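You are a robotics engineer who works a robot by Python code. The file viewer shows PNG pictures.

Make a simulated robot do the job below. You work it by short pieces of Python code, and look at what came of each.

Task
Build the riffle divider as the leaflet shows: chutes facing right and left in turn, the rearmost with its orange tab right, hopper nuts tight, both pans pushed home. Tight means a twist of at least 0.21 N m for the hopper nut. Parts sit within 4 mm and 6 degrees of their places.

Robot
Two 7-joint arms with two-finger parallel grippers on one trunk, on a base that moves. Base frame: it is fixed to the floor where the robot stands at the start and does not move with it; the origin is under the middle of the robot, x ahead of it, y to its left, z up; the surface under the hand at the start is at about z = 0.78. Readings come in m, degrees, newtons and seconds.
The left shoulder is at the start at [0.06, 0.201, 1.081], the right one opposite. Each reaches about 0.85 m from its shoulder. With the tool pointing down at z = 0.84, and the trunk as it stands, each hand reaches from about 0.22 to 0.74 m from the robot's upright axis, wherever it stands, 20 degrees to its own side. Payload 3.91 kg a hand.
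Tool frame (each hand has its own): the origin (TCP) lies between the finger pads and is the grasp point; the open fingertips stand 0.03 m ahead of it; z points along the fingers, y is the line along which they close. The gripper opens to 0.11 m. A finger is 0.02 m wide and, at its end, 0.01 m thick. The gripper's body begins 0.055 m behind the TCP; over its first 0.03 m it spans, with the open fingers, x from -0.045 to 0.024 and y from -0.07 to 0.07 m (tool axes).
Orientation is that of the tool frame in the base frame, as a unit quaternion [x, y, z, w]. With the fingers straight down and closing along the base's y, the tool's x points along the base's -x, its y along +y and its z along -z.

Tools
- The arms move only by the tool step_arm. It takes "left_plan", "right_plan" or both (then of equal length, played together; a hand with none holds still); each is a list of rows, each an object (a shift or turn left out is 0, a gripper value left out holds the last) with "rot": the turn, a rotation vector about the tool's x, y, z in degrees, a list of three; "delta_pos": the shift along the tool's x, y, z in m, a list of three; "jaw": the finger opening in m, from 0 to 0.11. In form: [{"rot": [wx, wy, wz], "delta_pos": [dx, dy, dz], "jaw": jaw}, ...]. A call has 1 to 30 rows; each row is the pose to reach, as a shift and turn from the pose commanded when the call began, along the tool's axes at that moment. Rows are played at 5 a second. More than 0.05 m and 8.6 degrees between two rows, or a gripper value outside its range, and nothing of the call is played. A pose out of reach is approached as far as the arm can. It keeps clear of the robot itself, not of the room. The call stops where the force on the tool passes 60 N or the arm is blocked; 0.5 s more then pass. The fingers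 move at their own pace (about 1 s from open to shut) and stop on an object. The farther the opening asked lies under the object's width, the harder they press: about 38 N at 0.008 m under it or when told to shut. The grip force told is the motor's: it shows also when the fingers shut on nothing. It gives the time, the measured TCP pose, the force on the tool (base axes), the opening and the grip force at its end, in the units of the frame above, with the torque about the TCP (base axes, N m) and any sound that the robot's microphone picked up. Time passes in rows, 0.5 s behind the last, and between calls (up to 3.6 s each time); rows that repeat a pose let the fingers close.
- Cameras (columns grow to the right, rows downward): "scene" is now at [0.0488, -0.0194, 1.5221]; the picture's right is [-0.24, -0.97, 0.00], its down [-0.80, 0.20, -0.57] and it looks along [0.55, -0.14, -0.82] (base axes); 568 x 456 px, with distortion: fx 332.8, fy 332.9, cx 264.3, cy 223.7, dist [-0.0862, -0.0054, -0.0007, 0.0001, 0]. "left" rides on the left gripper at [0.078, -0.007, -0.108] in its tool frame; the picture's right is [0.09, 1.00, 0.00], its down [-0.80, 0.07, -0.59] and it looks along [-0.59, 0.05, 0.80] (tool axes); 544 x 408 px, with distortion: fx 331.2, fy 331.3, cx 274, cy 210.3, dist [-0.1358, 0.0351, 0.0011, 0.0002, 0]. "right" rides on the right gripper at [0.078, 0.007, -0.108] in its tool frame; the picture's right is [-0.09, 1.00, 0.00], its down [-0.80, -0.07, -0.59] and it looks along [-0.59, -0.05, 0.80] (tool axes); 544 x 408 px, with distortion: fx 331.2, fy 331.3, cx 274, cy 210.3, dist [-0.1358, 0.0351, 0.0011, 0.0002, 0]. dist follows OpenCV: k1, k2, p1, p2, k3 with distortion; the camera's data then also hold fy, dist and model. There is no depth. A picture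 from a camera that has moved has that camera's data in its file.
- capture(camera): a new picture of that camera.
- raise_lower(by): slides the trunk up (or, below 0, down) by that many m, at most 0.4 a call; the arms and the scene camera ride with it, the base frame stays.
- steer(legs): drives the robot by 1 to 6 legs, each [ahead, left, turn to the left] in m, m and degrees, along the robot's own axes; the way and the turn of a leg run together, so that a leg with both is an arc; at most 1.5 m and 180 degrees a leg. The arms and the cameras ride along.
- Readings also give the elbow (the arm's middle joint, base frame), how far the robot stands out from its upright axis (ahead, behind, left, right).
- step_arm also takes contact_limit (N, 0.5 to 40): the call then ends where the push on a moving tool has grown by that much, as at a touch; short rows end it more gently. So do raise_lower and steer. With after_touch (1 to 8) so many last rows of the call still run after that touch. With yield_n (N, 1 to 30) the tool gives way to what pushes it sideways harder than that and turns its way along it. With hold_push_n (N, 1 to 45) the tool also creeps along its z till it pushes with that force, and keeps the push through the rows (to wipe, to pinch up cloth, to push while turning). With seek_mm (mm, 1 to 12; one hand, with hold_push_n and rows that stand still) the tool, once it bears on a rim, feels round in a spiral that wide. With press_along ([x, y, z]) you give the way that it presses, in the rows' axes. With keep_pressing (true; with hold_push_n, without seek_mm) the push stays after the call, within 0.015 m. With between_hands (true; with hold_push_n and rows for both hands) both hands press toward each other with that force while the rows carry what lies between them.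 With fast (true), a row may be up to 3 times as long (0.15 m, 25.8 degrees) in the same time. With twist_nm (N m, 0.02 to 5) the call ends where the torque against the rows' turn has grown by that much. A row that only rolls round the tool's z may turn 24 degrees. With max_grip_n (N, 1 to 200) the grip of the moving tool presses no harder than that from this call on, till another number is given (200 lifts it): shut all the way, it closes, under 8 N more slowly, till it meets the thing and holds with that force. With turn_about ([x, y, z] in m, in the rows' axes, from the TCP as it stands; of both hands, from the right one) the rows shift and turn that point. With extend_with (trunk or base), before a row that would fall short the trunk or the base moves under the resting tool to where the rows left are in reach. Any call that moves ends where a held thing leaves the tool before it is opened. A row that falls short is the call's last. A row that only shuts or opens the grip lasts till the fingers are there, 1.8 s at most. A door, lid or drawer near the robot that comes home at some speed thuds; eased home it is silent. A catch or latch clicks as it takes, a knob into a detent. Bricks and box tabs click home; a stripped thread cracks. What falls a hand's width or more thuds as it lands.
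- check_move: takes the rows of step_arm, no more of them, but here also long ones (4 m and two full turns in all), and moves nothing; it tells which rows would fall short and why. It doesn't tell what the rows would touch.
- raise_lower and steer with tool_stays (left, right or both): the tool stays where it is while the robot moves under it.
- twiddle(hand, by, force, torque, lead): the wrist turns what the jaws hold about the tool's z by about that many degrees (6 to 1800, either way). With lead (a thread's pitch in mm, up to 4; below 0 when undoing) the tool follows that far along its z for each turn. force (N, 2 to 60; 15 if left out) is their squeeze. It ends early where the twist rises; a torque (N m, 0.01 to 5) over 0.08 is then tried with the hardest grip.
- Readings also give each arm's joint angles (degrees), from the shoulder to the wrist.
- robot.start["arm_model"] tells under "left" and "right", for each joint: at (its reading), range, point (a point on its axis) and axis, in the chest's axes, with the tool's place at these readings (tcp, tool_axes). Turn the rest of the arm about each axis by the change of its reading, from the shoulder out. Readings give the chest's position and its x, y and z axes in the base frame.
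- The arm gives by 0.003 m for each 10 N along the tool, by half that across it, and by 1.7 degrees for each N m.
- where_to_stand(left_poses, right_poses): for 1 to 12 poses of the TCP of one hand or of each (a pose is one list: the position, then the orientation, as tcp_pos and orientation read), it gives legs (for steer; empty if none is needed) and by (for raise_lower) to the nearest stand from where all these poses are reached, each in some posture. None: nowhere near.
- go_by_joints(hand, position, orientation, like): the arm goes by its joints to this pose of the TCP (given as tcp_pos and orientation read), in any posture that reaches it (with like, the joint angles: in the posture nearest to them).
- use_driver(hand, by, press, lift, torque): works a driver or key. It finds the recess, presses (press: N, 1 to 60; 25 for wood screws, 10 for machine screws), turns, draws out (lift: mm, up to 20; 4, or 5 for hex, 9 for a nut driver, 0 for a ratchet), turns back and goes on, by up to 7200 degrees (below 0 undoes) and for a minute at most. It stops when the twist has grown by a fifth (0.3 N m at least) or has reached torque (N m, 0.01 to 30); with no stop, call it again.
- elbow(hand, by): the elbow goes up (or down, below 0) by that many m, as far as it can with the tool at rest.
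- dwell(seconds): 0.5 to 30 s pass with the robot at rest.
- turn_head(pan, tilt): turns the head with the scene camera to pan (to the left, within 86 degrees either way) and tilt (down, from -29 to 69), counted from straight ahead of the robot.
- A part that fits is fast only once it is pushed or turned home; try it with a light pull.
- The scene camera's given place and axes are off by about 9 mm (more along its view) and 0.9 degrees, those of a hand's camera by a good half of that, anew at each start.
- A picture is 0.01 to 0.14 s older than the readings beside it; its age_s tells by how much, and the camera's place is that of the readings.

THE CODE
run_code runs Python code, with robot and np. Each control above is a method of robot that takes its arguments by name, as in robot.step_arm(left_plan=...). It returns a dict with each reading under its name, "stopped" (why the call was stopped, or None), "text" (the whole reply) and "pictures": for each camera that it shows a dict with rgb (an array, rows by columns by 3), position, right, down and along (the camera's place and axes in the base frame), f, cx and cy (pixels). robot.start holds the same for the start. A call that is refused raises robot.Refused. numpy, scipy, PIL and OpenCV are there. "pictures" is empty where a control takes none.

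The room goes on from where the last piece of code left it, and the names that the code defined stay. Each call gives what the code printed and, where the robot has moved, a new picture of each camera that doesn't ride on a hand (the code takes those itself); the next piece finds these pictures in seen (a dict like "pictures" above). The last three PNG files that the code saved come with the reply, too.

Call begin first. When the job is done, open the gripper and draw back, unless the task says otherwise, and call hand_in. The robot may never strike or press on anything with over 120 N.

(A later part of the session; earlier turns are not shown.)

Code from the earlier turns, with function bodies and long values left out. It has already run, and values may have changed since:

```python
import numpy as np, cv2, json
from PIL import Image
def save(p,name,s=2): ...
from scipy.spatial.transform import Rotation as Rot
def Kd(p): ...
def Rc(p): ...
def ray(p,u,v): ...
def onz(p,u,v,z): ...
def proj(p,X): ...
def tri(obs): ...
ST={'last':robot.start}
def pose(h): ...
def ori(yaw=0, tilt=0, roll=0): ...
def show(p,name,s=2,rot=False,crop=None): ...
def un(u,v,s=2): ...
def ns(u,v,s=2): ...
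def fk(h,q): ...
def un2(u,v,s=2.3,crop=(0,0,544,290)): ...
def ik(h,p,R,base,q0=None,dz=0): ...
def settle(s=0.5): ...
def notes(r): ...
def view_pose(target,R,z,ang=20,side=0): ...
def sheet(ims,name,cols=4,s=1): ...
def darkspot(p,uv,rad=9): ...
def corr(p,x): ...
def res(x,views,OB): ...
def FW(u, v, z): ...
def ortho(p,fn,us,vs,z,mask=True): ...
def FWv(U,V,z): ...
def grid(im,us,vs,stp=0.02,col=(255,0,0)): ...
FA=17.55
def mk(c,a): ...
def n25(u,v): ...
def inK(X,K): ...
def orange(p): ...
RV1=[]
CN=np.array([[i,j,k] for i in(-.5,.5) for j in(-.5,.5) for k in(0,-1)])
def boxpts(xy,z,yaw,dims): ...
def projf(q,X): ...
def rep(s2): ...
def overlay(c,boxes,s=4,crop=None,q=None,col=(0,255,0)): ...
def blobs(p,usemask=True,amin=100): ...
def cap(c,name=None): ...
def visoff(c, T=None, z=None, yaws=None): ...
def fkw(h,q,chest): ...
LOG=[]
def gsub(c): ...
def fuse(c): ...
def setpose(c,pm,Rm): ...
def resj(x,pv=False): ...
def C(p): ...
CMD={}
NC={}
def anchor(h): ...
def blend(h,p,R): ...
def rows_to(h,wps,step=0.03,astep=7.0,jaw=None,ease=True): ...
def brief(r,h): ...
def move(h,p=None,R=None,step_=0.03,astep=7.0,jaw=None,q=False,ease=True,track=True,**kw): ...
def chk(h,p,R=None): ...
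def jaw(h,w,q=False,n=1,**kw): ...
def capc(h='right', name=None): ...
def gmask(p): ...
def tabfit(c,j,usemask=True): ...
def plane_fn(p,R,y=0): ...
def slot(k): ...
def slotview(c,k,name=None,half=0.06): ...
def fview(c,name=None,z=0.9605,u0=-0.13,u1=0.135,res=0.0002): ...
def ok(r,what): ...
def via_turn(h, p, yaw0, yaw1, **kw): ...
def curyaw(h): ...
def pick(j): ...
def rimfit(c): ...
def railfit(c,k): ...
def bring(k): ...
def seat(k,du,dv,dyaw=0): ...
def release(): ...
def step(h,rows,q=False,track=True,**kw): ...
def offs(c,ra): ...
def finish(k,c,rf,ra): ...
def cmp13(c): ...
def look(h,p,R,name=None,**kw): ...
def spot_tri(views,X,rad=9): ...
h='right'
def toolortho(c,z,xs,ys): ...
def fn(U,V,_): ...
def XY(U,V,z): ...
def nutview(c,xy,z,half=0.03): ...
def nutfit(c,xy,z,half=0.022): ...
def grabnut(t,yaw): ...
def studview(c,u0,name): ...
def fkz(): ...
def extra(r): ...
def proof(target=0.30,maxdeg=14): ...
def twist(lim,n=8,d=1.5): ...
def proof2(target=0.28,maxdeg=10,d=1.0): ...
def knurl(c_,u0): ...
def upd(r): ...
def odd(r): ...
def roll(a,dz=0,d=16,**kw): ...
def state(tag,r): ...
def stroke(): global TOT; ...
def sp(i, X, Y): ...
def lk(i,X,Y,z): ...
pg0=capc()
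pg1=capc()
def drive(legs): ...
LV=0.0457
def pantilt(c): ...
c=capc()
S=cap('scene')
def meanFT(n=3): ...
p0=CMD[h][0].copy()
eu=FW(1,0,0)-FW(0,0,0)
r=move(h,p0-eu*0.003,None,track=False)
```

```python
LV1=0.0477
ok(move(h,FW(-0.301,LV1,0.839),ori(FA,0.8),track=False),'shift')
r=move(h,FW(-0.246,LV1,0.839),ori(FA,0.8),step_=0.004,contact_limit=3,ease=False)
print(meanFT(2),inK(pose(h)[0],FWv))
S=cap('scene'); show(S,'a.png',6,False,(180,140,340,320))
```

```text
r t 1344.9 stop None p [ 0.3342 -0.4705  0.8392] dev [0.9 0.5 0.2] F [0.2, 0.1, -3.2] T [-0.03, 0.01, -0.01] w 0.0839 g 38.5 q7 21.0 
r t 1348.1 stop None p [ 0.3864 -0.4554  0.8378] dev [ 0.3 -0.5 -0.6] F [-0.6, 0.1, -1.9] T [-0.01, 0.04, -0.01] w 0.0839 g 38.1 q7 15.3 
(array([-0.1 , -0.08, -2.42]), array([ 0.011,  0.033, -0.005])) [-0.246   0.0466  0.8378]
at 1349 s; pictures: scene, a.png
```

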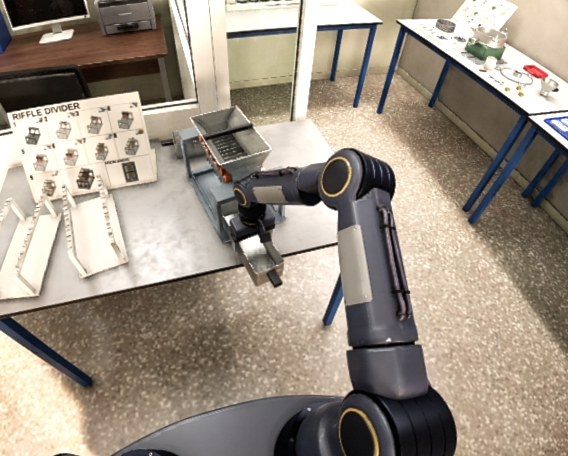

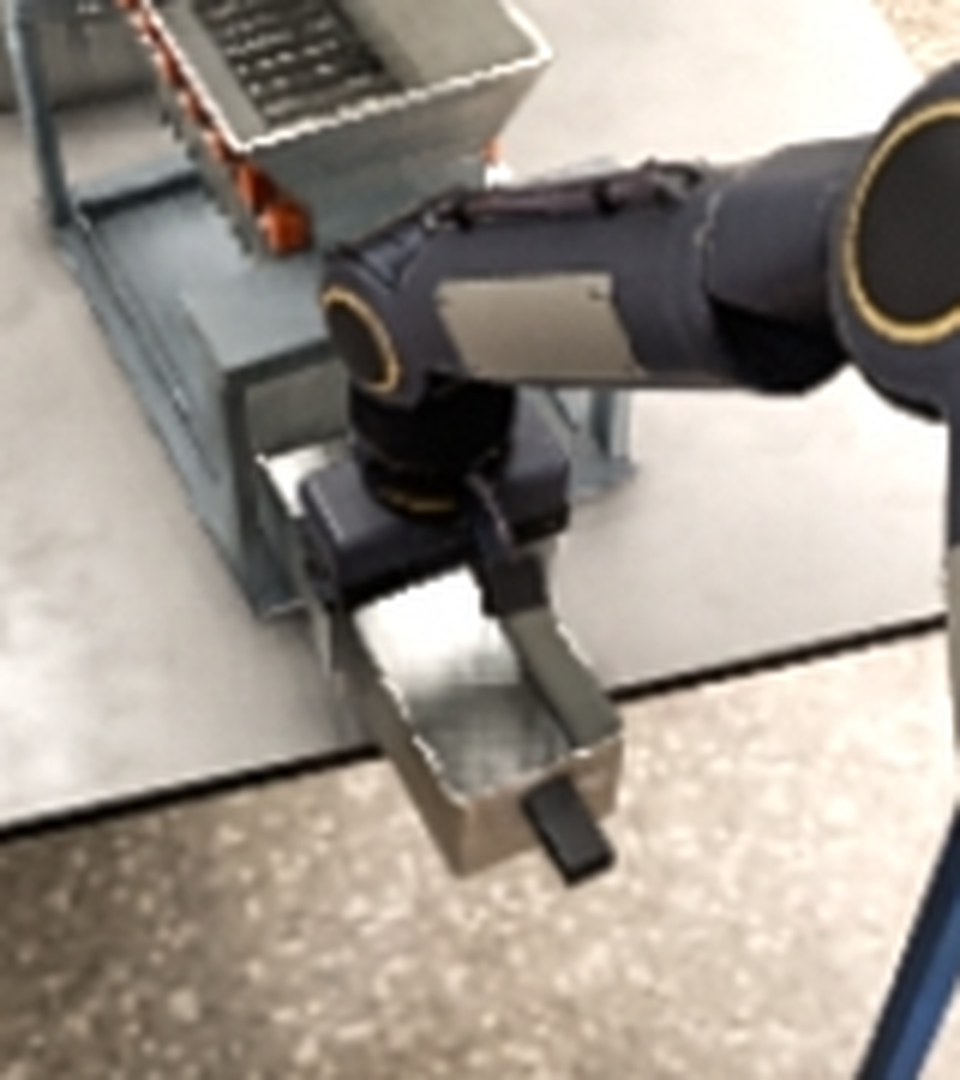

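```python
ok(move(h,FW(-0.246,LV1-0.0005,0.836),ori(FA,2.5),contact_limit=3,track=False),'tilt')
keep=CMD[h]
r=move(h,FW(-0.246,LV1-0.0005,0.828),ori(FA,2.5),step_=0.001,contact_limit=2.5,track=False,ease=False)
print(meanFT(2),inK(pose(h)[0],FWv))
r=step(h,[{'jaw':w} for w in(0.084,0.088,0.094,0.104)])
CMD[h]=(np.r_[keep[0][:2],pose(h)[0][2]],keep[1]); NC[h]=3
ok(move(h,FW(-0.255,LV1,0.915),None,step_=0.008,contact_limit=3),'up')
c=look(h,FW(-0.33,LV1,0.93),ori(FA,0)); c2=look(h,FW(-0.38,LV1,0.93),ori(FA,20))
us=np.arange(-0.44,-0.2,0.0002); vs=np.arange(0.10,-0.01,-0.0002)
sheet([grid(ortho(c_,FWv,us,vs,0.836,False)[0],us,vs,0.01) for c_ in(c,c2)],'a.png',1)
```

```text
r t 1349.7 stop None p [ 0.3858 -0.4564  0.8369] dev [-0.1 -1.5  0.9] F [-0.3, 0.1, -2.3] T [0.0, 0.04, -0.01] w 0.0839 g 38.0 q7 15.7 
r t 1351.6 stop stopped in row 7 (right hand): the force on the tool changed by as much as was asked; the commanded pose now lies on the row's line, as far along as the tool got p [ 0.3862 -0.4549  0.833 ] dev [0. 0. 0.] F [-0.2, 0.0, -1.6] T [-0.02, -0.02, 0.03] w 0.0839 g 38.1 q7 15.8 
(array([ 0.02,  0.49, -1.67]), array([-0.018, -0.041,  0.015])) [-0.2462  0.0468  0.8329]
r t 1354.1 stop None p [ 0.3858 -0.4553  0.8326] dev [-0.4 -0.4 -0.4] F [-0.3, -0.3, 0.3] T [0.02, 0.01, 0.01] w 0.1038 g 0.0 q7 16.0 
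r t 1358.0 stop None p [ 0.3767 -0.4582  0.9156] dev [-0.4 -0.8  0.4] F [0.4, 0.5, 1.4] T [0.02, 0.02, -0.05] w 0.1038 g 0.0 q7 15.4
at 1362 s; pictures: scene, a.png
```

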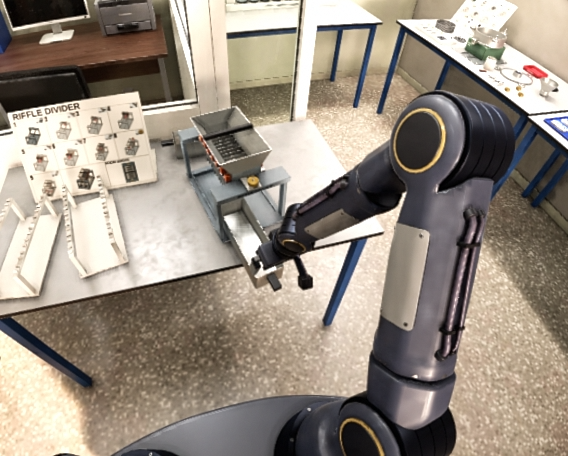

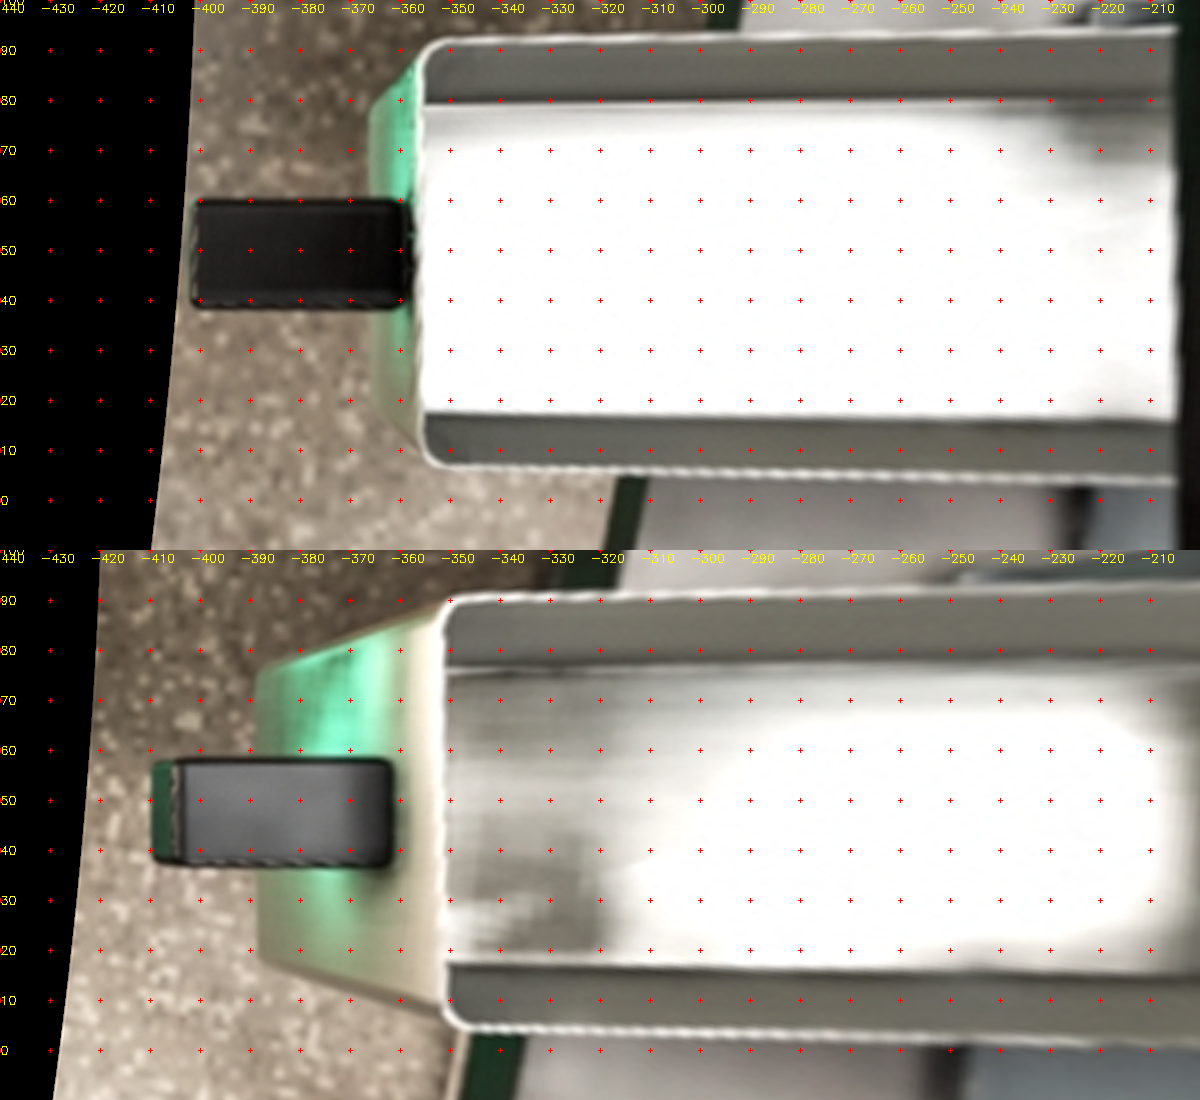

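```python
TL=55; dz_=ori(FA,TL).apply([0,0,1])
def handle_tcp(uwall,v,zc): return FW(uwall-0.016,v,zc-0.002)-0.03*dz_
G=handle_tcp(-0.358,0.048,0.824); print(inK(G,FWv))
print(chk(h,G-0.05*dz_,ori(FA,TL)))
ok(move(h,G-0.05*dz_+[0,0,0.03],ori(FA,TL),step_=0.015,jaw=0.045),'pre')
ok(move(h,G-0.04*dz_,ori(FA,TL),step_=0.01,contact_limit=3),'pre2'); settle(0.5); c=capc()
hb=np.array(FWv(*(CN*[0.044,0.022,0.012]+[-0.380,0.048,0.830]).T)).T
Image.fromarray(overlay(c,[hb],3,(100,0,460,270))[::-1,::-1]).save('a.png'); print(ST['last']['right_joint angles'],ST['last']['right_elbow'])
```

```text
[-0.3986  0.048   0.8392]
every row is in reach
r t 1363.9 stop None p [ 0.2027 -0.5133  0.8989] dev [ 1.3 -0.7  0.9] F [0.0, -0.3, 0.4] T [0.03, -0.03, 0.01] w 0.0453 g 0.0 q7 24.9 
r t 1365.9 stop None p [ 0.2094 -0.5091  0.8615] dev [ 0.4  0.8 -0.6] F [-0.6, -0.2, -1.0] T [0.01, 0.02, -0.02] w 0.0453 g 0.1 q7 23.4 
[-28.2, 80.4, -45.2, 136.4, -12.4, -83.0, 23.4] [0.1389, -0.4034, 1.2383]
at 1366 s; pictures: scene, a.png
```

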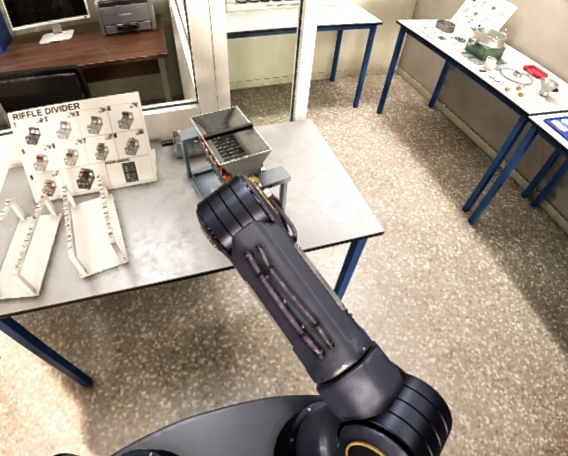

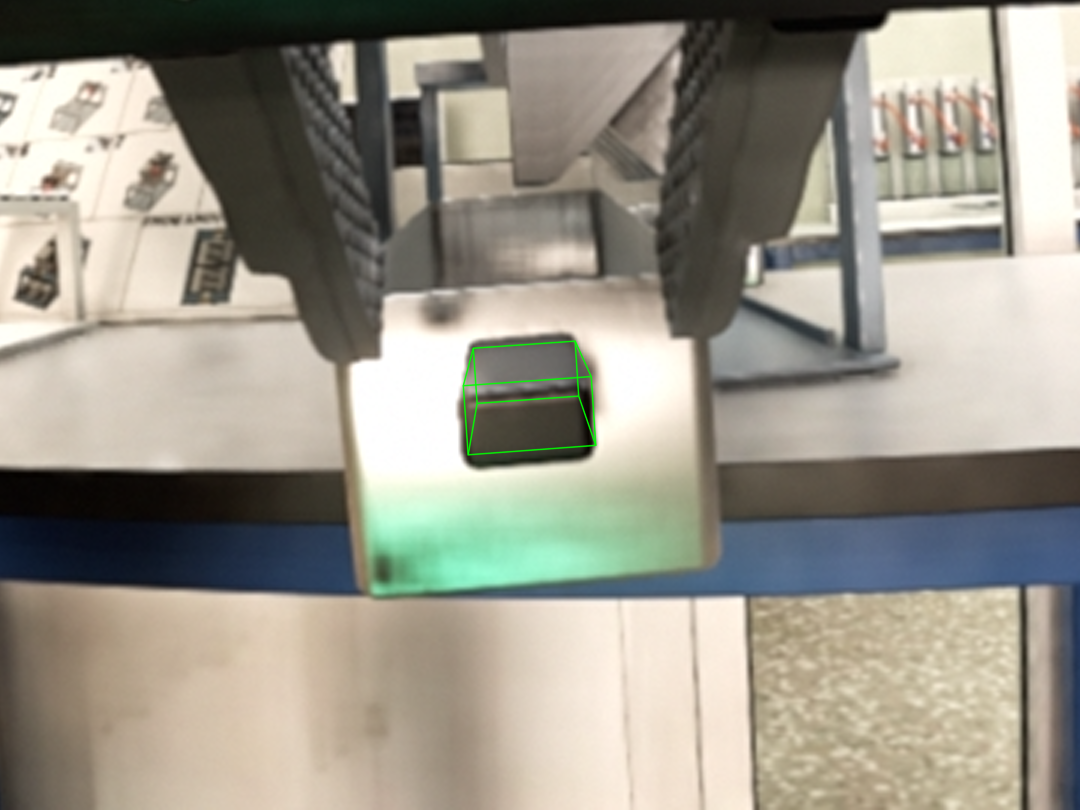

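```python
G=handle_tcp(-0.358,0.048,0.8235)
ok(move(h,G,ori(FA,TL),step_=0.005,contact_limit=3,track=False),'in')
r=jaw(h,0.0,max_grip_n=20)
def pushpan(G,v):
    R2=ori(FA,TL-2); g=inK(G,FWv); z=g[2]+0.0085
    ok(move(h,FW(g[0]+0.002,v,z),R2,step_=0.002,track=False),'level'); print(meanFT(1))
    r=move(h,FW(g[0]+0.11,v,z),R2,step_=0.005,contact_limit=5,ease=False); print(meanFT(1))
    if r['stopped']: return r
    r=move(h,FW(-0.19,v,z),R2,step_=0.005,contact_limit=5,ease=False); print(meanFT(1))
    if r['stopped']: return r
    r=move(h,FW(-0.165,v,z),R2,step_=0.002,contact_limit=5,ease=False); print(meanFT(1),inK(pose(h)[0],FWv))
    return r
r=pushpan(G,0.0468)
c=capc(); show(c,'a.png',2,True,(0,0,544,280))
```

```text
r t 1368.9 stop None p [ 0.2407 -0.4986  0.8389] dev [0.5 1.6 0.2] F [0.1, 0.2, 0.4] T [0.03, 0.0, 0.02] w 0.0453 g 0.0 q7 24.3 
r t 1370.8 stop None p [ 0.241  -0.4986  0.8389] dev [0.8 1.6 0.2] F [-0.5, -0.5, -0.1] T [-0.02, 0.17, 0.01] w 0.0237 g 18.7 q7 24.3 
r t 1372.5 stop None p [ 0.2431 -0.4991  0.8479] dev [0.6 1.6 0.7] F [-0.2, 0.0, -0.9] T [0.0, 0.16, 0.04] w 0.0237 g 18.9 q7 25.9 
(array([-0.04,  0.46, -0.62]), array([0.064, 0.137, 0.05 ]))
r t 1377.8 stop stopped in row 21 (right hand): the force on the tool changed by as much as was asked; the commanded pose now lies on the row's line, as far along as the tool got p [ 0.3335 -0.4714  0.8493] dev [0. 0. 0.] F [-0.4, -0.7, 0.9] T [-0.01, 0.05, 0.04] w 0.0236 g 18.6 q7 30.5 
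(array([ 0.07, -0.07,  0.96]), array([ 0.036, -0.053, -0.04 ]))
at 1378 s; pictures: scene, a.png
```

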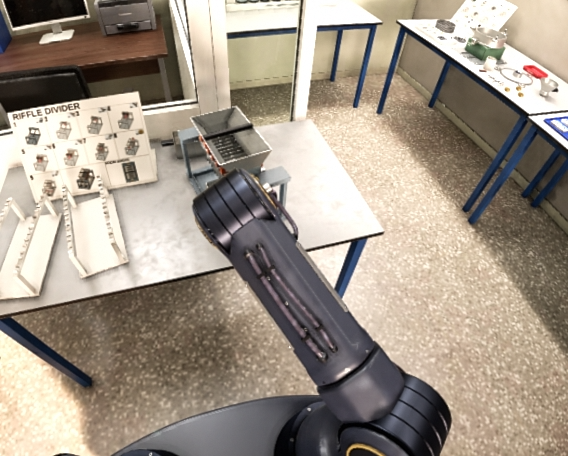

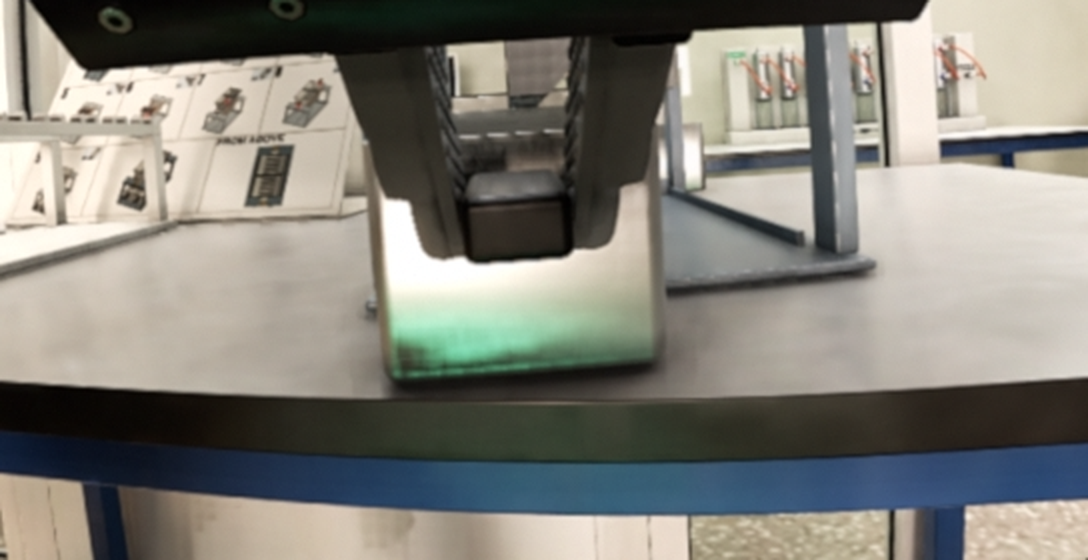

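```python
p0=CMD[h][0].copy(); print(inK(p0,FWv),curyaw(h)-FA)
for d in(0.002,0.004):
    r=move(h,p0+eu*d,None,track=False,q=True); print(d,inK(pose(h)[0],FWv),meanFT(2))
r=move(h,p0,None,track=False,q=True)
Lp=FW(-0.16,0.36,0.93); print(chk('left',Lp,ori(FA-70,40)))
```

```text
[-0.301   0.0473  0.8493] 0.2033919599276075
0.002 [-0.3003  0.0489  0.8491] (array([-1.12, -0.03,  1.02]), array([-0.015,  0.068, -0.015]))
0.004 [-0.2983  0.0482  0.8483] (array([-1.7 , -0.08,  1.95]), array([-0.013, -0.007,  0.025]))
every row is in reach
at 1382 s; pictures: scene
```

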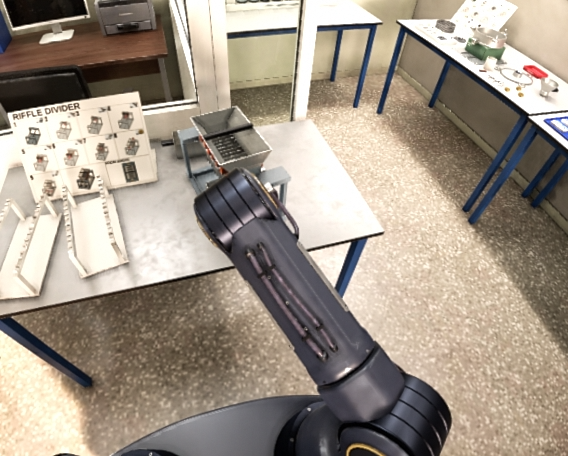

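```python
def glide(uend,stp=0.02,lim=6):
    R2=CMD[h][1]
    while True:
        g=inK(CMD[h][0],FWv)
        if g[0]>=uend-1e-4: return None
        F,T_=meanFT(1)
        dv=float(np.clip(F[1]*0.00025,-0.0006,0.0006)); dz=float(np.clip((F[2]+0.5)*0.0004,-0.0008,0.0008))
        un_=min(g[0]+stp,uend)
        r=move(h,FW(un_,g[1]+dv,g[2]+dz),R2,step_=0.004 if stp>0.012 else 0.002,contact_limit=lim,ease=False,q=True,track=False)
        print(' u',round(un_,3),'before F',F,'T',T_,'now',inK(pose(h)[0],FWv),'stop' if r['stopped'] else '')
        if r['stopped']: return r
move(h,CMD[h][0]+[0,0,0.0006],None,track=False,q=True)
r=glide(-0.19)
if r is None: r=glide(-0.166,0.012)
print(meanFT(2),inK(pose(h)[0],FWv))
c=capc(); show(c,'a.png',2,True,(0,0,544,280))
```

```text
u -0.281 before F [ 0.36 -0.29  0.29] T [0.019 0.026 0.05 ] now [-0.2806  0.0476  0.8492] 
 u -0.261 before F [-1.52 -0.07  2.51] T [ 0.06  -0.009 -0.01 ] now [-0.2617  0.0477  0.8511] 
 u -0.241 before F [-1.92 -0.39  3.82] T [-0.053 -0.067 -0.01 ] now [-0.2454  0.0469  0.851 ] stop
(array([-1.51,  0.34,  2.77]), array([-0.029,  0.056, -0.005])) [-0.2454  0.0469  0.851 ]
at 1390 s; pictures: scene, a.png
```

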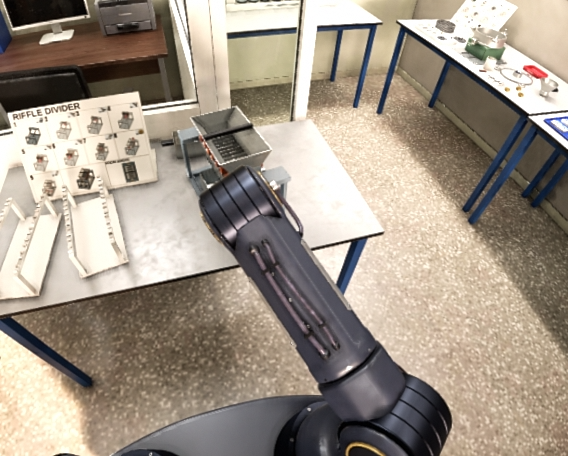

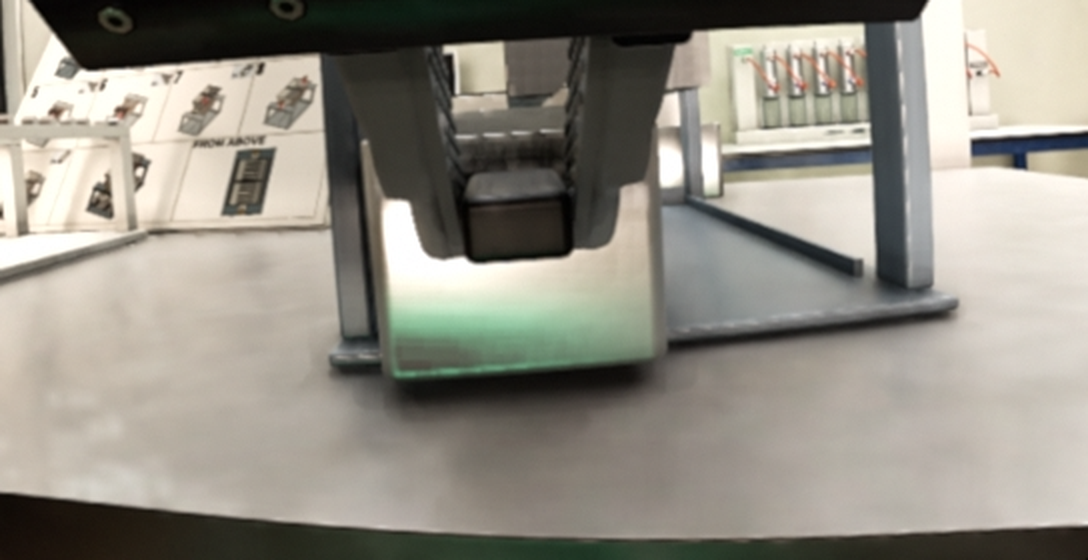

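```python
r=step(h,[{'jaw':w} for w in(0.024,0.027,0.032)]); settle(0.5); c0_=capc()
r=jaw(h,0.0,max_grip_n=12)
r=glide(-0.19)
if r is None: r=glide(-0.166,0.012)
print(meanFT(2),inK(pose(h)[0],FWv))
c=capc(); sheet([x_['rgb'][:280][::-1,::-1] for x_ in(c0_,c)],'a.png',2,1.4)
```

```text
r t 1391.1 stop None p [ 0.3863 -0.4553  0.8509] dev [-0.3 -0.3 -0.1] F [0.4, -0.8, -0.6] T [-0.02, 0.03, -0.02] w 0.0319 g 0.1 q7 33.4 
r t 1393.0 stop None p [ 0.3844 -0.4552  0.8499] dev [-2.2 -0.2 -1.1] F [0.5, -0.1, 0.7] T [-0.05, -0.1, -0.06] w 0.0239 g 11.1 q7 33.3 
 u -0.225 before F [ 0.37 -0.31  0.23] T [-0.085 -0.004 -0.04 ] now [-0.2255  0.0475  0.8494] 
 u -0.205 before F [-0.5  -0.07  0.18] T [-0.017  0.047 -0.02 ] now [-0.2051  0.0462  0.8503] 
 u -0.19 before F [ 0.52  0.41 -0.1 ] T [-0.028 -0.023  0.01 ] now [-0.1899  0.0474  0.851 ] 
 u -0.178 before F [ 0.83  0.62 -0.24] T [-0.01   0.003  0.01 ] now [-0.1779  0.047   0.8492] 
 u -0.166 before F [-0.36 -0.11  0.27] T [-0.028 -0.054  0.05 ] now [-0.1746  0.0465  0.8503] stop
(array([-1.97,  0.5 , -0.13]), array([0.004, 0.078, 0.04 ])) [-0.1746  0.0465  0.8506]
at 1405 s; pictures: scene, a.png
```

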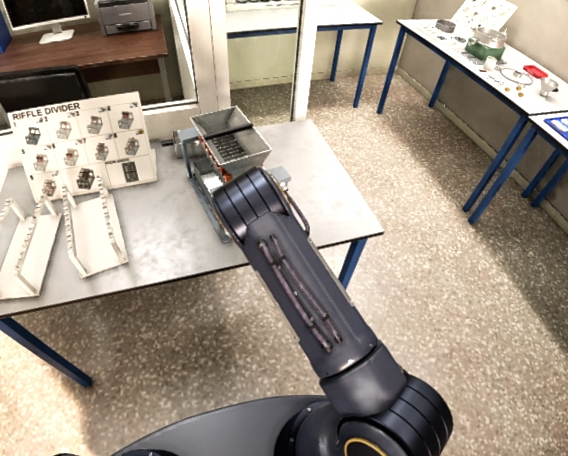

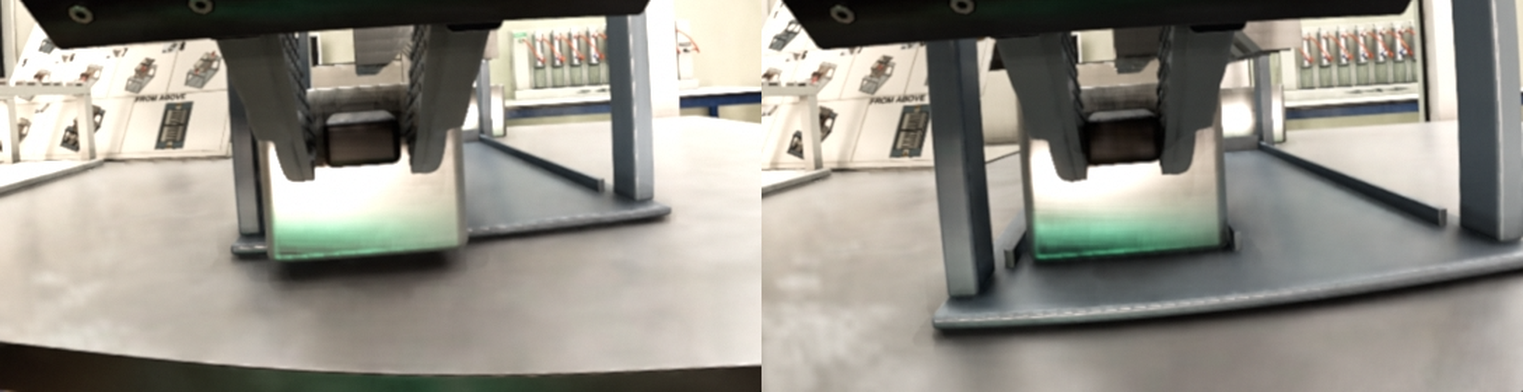

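```python
r=step(h,[{'jaw':w} for w in(0.024,0.028,0.038)],q=True)
g=inK(CMD[h][0],FWv)
ok(move(h,FW(g[0]-0.06,g[1],g[2]+0.01),None,step_=0.008,contact_limit=4),'back')
settle(0.5); P1H=fuse(cap(h))
ok(move(h,FW(-0.32,0.03,0.95),ori(FA,30),step_=0.02),'back2')
ok(move(h,[0.13,-0.55,1.15],ori(5,0),step_=0.03,jaw=0.108),'tuck'); print(ST['last']['right_joint angles'],ST['last']['stands out'],ST['last']['trunk travel left (down, up)'])
# table's right edge and the partition
print(onz(seen['scene'],384,232,0.782),onz(seen['scene'],308,120,0.782))
S=cap('scene'); print('post foot side',[onz(S,*uv,0.782) for uv in[(296,121),(308,120)]])
```

```text
r t 1408.9 stop None p [ 0.3967 -0.4508  0.861 ] dev [-0.1  0.7  0.4] F [-0.2, -0.2, 0.3] T [-0.01, -0.02, -0.04] w 0.0379 g 0.0 q7 32.9 
r t 1411.8 stop None p [ 0.3219 -0.4944  0.9512] dev [ 0.9 -0.5  0.8] F [0.1, 0.3, -1.1] T [-0.01, 0.02, 0.01] w 0.0379 g 0.0 q7 45.8 
r t 1414.5 stop None p [ 0.1279 -0.5491  1.1504] dev [-1.6  0.7  0.3] F [-1.4, 0.6, 0.3] T [0.02, 0.02, -0.02] w 0.1082 g 0.0 q7 19.2 
[2.9, -2.1, 15.4, 114.2, -20.0, 73.1, 19.2] [0.379, 0.287, 0.398, 0.385] [-0.571, 0.019]
[ 0.3923 -0.8489  0.782 ] [ 1.023  -0.7724  0.782 ]
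post foot side [array([ 1.0235, -0.7206,  0.782 ]), array([ 1.0228, -0.773 ,  0.782 ])]
at 1415 s; pictures: scene
```

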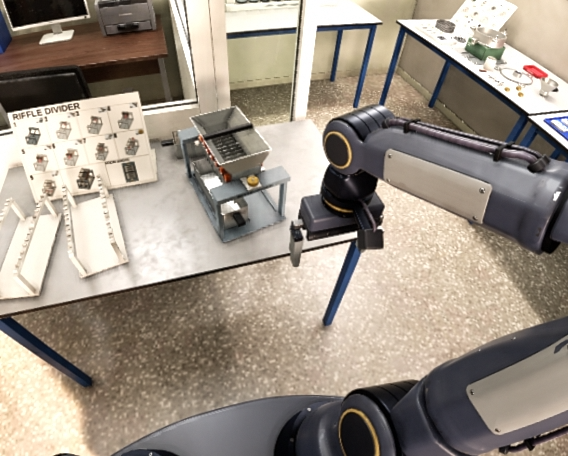

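```python
def goto(x,y,hd=None):
    bx,by,bh=ST['last']['robot x, y, heading']; a=np.radians(bh); dx,dy=x-bx,y-by
    legs=[]
    if np.hypot(dx,dy)>0.003: legs.append([dx*np.cos(a)+dy*np.sin(a),-dx*np.sin(a)+dy*np.cos(a),0])
    if hd is not None and abs(hd-bh)>0.3: legs.append([0,0,hd-bh])
    r=drive([[float(v) for v in l] for l in legs])
    if r['stopped']: raise RuntimeError(r['stopped'])
    return r
goto(0.0,-1.0); goto(0.2,-1.32); goto(0.76,-1.36,96)
upd(robot.turn_head(pan=0,tilt=55)); SS=cap('scene'); show(SS,'a.png',2)
```

```text
drive None [0.0011, -1.0151, 4.9] [] [0.379, 0.287, 0.398, 0.384]
drive None [0.2014, -1.3142, 4.5] [] [0.379, 0.287, 0.397, 0.385]
drive None [0.7526, -1.3558, 97.8] [] [0.379, 0.287, 0.398, 0.385]
at 1429 s; pictures: scene, a.png
```

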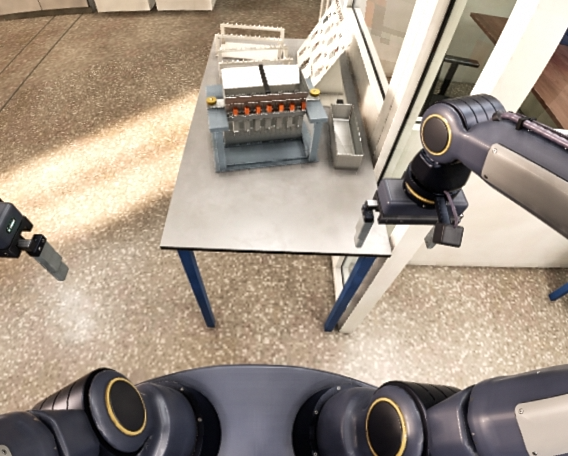

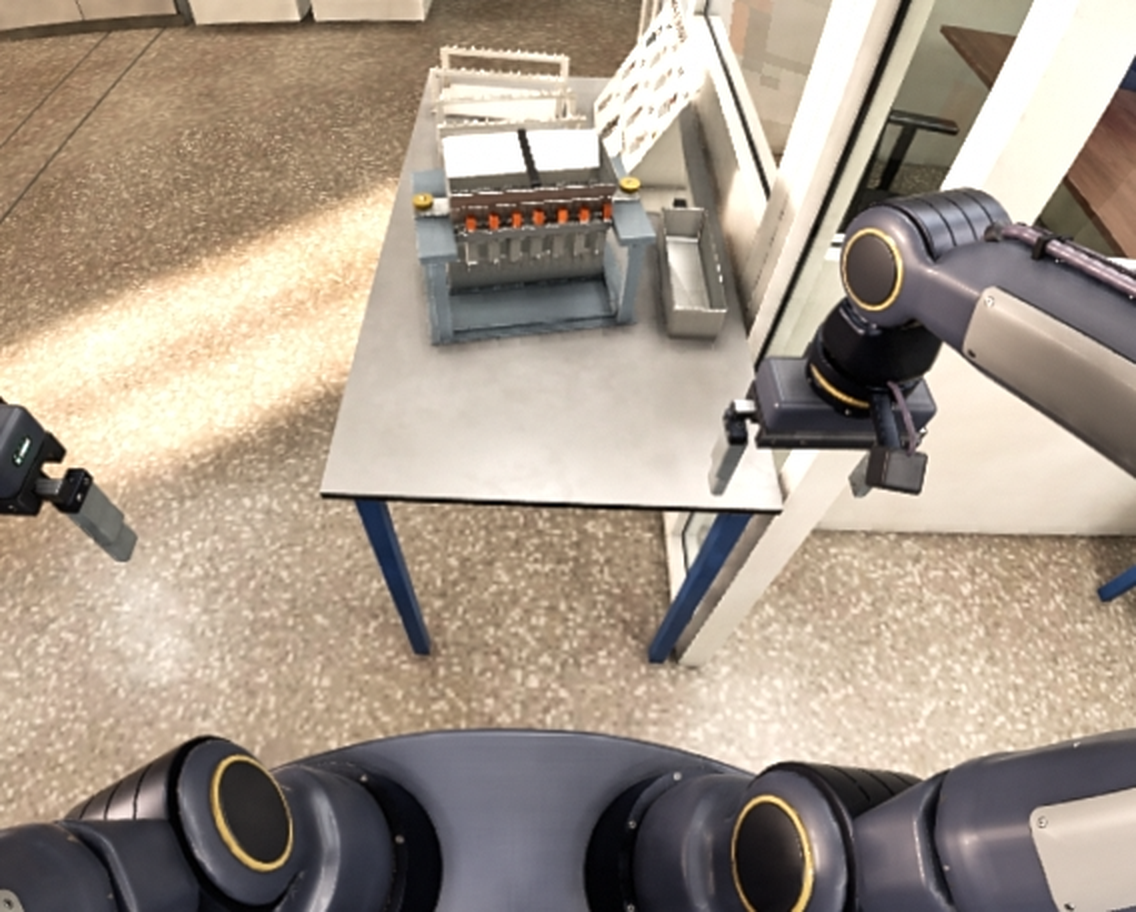

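```python
for n,uv,z in [('front leg',(421,653),0),('rear leg',(657,662),0),('post foot',(690,667),0),('wall foot',(668,640),0),('corner F',(322,493),0.782),('corner R',(781,511),0.782),('pan near L',(672,310),0.852),('pan near R',(726,311),0.852),('pan far L',(664,208),0.852),('pan far R',(705,209),0.852),('rear nut',(629,182),0.98),('front nut',(423,200),0.98)]:
    print(n,onz(SS,*ns(*uv),z).round(3))
print(FW(0.16,0,0),FW(-0.16,0,0))
for l in LOG[::4]:
    ch=np.array(l['chest position']); Cc=np.array(l['chest axes']).T; sh=ch+Cc@[0.0585,-0.201,0]; w=np.array(l['right_tcp_pos'])-0.205*Rot.from_quat(l['right_orientation']).apply([0,0,1])
    d=(w-sh)[:2]; L=np.linalg.norm(d); d/=L; e=np.array(l['right_elbow'])[:2]-sh[:2]; az=np.degrees(np.arctan2(d[1],d[0]))-l['robot x, y, heading'][2]
    if L>0.5 and w[2]<1.15 and az<25: print(round(l['time']),'L',round(L,2),'az',round(az),'elbow right',round(e[0]*d[1]-e[1]*d[0],3),'along',round(e@d,2))
# base outline from two earlier wrist views
print('base front-left',onz(C(RV1[0]),88,80,0.2),onz(C(RV1[0]),88,80,0.3))
r=move('left',np.array(ST['last']['chest position'])+Rot.from_euler('z',97.8,degrees=True).apply([0.33,0.22,0.05]),ori(97.8-120,0)); LB=cap('left'); show(LB,'a.png',2,True)
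```

```text
front leg [ 0.424 -0.851  0.   ]
rear leg [ 0.984 -0.797  0.   ]
post foot [ 1.062 -0.8    0.   ]
wall foot [ 1.009 -0.74   0.   ]
corner F [ 0.399 -0.88   0.782]
corner R [ 1.03  -0.824  0.782]
pan near L [ 0.865 -0.526  0.852]
pan near R [ 0.949 -0.516  0.852]
pan far L [ 0.849 -0.263  0.852]
pan far R [ 0.923 -0.254  0.852]
rear nut [ 0.777 -0.391  0.98 ]
front nut [ 0.476 -0.479  0.98 ]
[ 0.7873 -0.3775  0.    ] [ 0.4822 -0.474   0.    ]
184 L 0.55 az 20 elbow right -0.013 along 0.29
222 L 0.51 az 22 elbow right -0.014 along 0.27
764 L 0.58 az -21 elbow right -0.013 along 0.32
1349 L 0.54 az 5 elbow right 0.092 along 0.3
1352 L 0.53 az 5 elbow right 0.092 along 0.31
base front-left [-0.144  0.08   0.2  ] [-0.0853  0.0994  0.3   ]
l t 1434.0 stop None p [ 0.4909 -1.0624  1.1764] dev [-0.4  0.3 -0.2] F [-0.6, 0.4, 0.0] T [-0.01, 0.06, 0.0] w 0.1098 g 0.1 q7 -101.7
at 1434 s; pictures: scene, a.png
```

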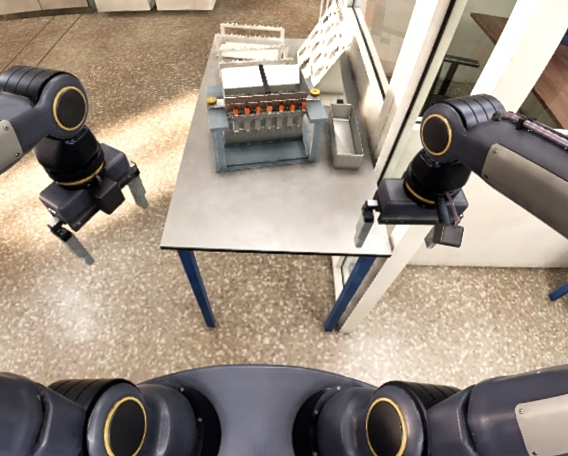

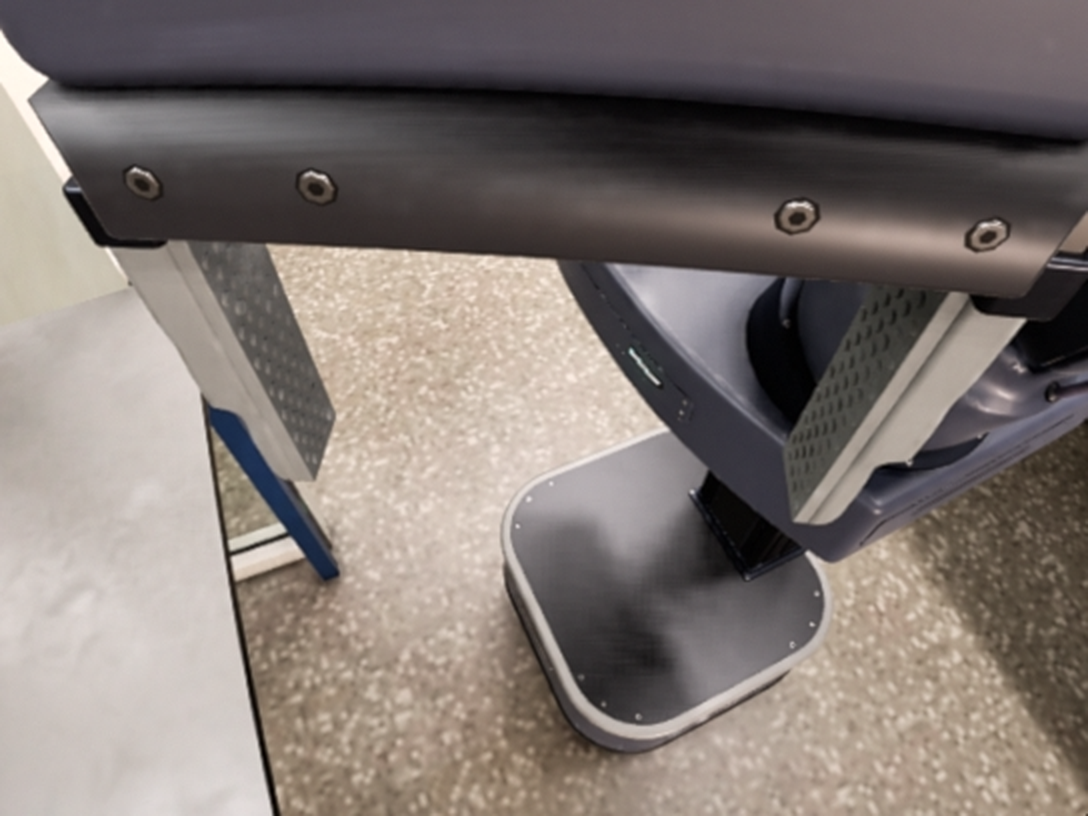

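```python
def rel(a,l,z):
    bx,by,bh=ST['last']['robot x, y, heading']; t=np.radians(bh); return np.array([bx+a*np.cos(t)-l*np.sin(t),by+a*np.sin(t)+l*np.cos(t),z])
r=move('left',rel(0.27,0.27,1.20),ori(97.8,0),q=True)
ok(move(h,rel(0.42,-0.17,1.12),ori(97.8,0)),'fw'); print(ST['last']['right_joint angles'],ST['last']['stands out'])
goto(0.64,-1.20,99); r=goto(0.635,-1.07); BASE=tuple(r['robot x, y, heading'])
print(r['right_tcp_pos'],r['right_elbow'])
upd(robot.turn_head(pan=-10,tilt=58)); SS=cap('scene'); show(SS,'a.png',2)
```

```text
r t 1439.9 stop None p [ 0.8628 -0.9169  1.1197] dev [-0.6 -0.1 -0.2] F [0.3, -0.4, 0.2] T [-0.02, 0.0, -0.02] w 0.1082 g 0.2 q7 28.7 
[-1.8, 18.1, 16.7, 100.7, -25.9, 70.3, 28.7] [0.475, 0.287, 0.344, 0.381]
drive None [0.6446, -1.2025, 98.9] [] [0.475, 0.287, 0.344, 0.381]
  >> stops so far: 1
  >> stopped in leg 1: the robot was blocked (the scanner: something stands in the base's way); the commanded pose is now the measured one
drive stopped in leg 1: the robot was blocked (the scanner: something stands in the base's way); the commanded pose is now the measured one [0.6367, -1.0911, 99.3] ['stops so far: 1', "stopped in leg 1: the robot was blocked (the scanner: something stands in the base's way); the commanded pose is now the measured one"] [0.475, 0.287, 0.344, 0.381]
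Traceback (most recent call last):
  File "code114", line 6, in <module>
    goto(0.64,-1.20,99); r=goto(0.635,-1.07); BASE=tuple(r['robot x, y, heading'])
                           ~~~~^^^^^^^^^^^^^
  File "code112", line 8, in goto
    if r['stopped']: raise RuntimeError(r['stopped'])
                     ^^^^^^^^^^^^^^^^^^^^^^^^^^^^^^^^
RuntimeError: stopped in leg 1: the robot was blocked (the scanner: something stands in the base's way); the commanded pose is now the measured one
at 1448 s; pictures: scene
```

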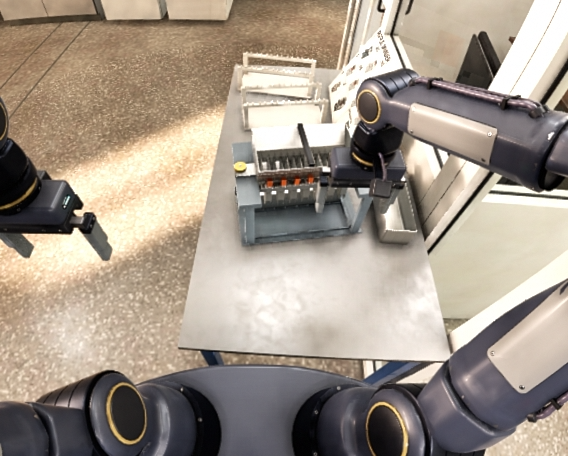

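```python
r=ST['last']; BASE=tuple(r['robot x, y, heading']); print(r['right_tcp_pos'],r['right_elbow'],r['chest position'])
def wallgap(p):  # distance in front of the table's rear edge line
    return (0.984+(-0.1602-p[1])*0.098-p[0])
print('elbow gap',wallgap(r['right_elbow']))
WV=[]
for p in([0.80,-0.62,1.08],[0.86,-0.55,1.03],[0.895,-0.47,1.02]):
    r=move(h,p,ori(96),step_=0.012,contact_limit=5,q=True); ok(r,'reach'); print(r['right_elbow'],'gap',round(wallgap(r['right_elbow']),3),r['right_joint angles'])
    settle(0.5); WV.append(fuse(cap(h)))
    if wallgap(r['right_elbow'])<0.10: break
sheet([c['rgb'][:280][::-1,::-1] for c in WV],'a.png',2,1.4)
```

```text
[0.7328, -0.6488, 1.1198] [0.9153, -0.8824, 1.4282] [0.6347, -1.0947, 1.1261]
elbow gap 0.13947559999999992
['stops so far: 1']
[0.9257, -0.872, 1.4191] gap 0.128 [6.6, 20.0, 11.9, 100.6, -26.7, 64.4, 20.5]
['stops so far: 1']
[0.9338, -0.8165, 1.3872] gap 0.115 [14.1, 30.7, 8.5, 88.5, -27.7, 61.3, 9.6]
['stops so far: 1']
[0.9315, -0.7659, 1.3353] gap 0.112 [16.5, 43.2, 7.8, 66.0, -26.7, 69.2, 1.3]
at 1463 s; pictures: scene, a.png
```

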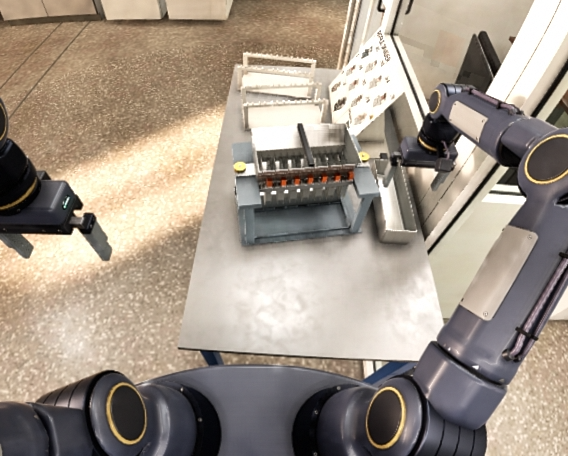

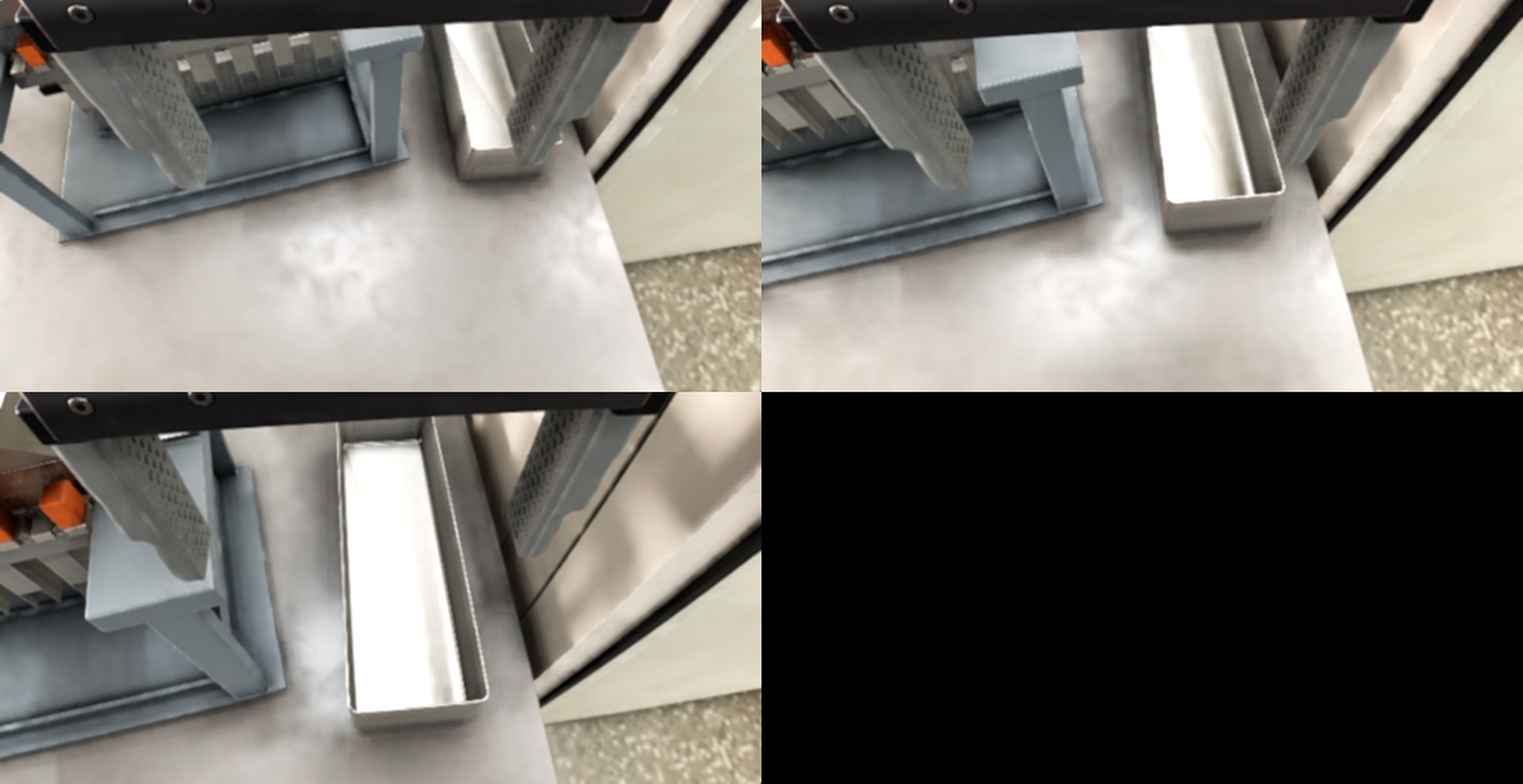

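```python
_odd=odd
def odd(r): return [l for l in _odd(r) if 'stops so far' not in l]
KQ=mk([0.91,-0.365],96)
us=np.arange(-0.16,0.15,0.0004); vs=np.arange(0.14,-0.14,-0.0004)
sheet([grid(ortho(WV[2],KQ,us,vs,z_)[0],us,vs,0.02) for z_ in(0.852,0.782)],'a.png',2)
for u_ in(-0.05,-0.03,-0.01): print(u_,chk(h,np.array(KQ(u_,0,0.83)),ori(96)))
```

```text
-0.05 every row is in reach
-0.03 every row is in reach
-0.01 every row is in reach
at 1463 s; pictures: scene, a.png
```

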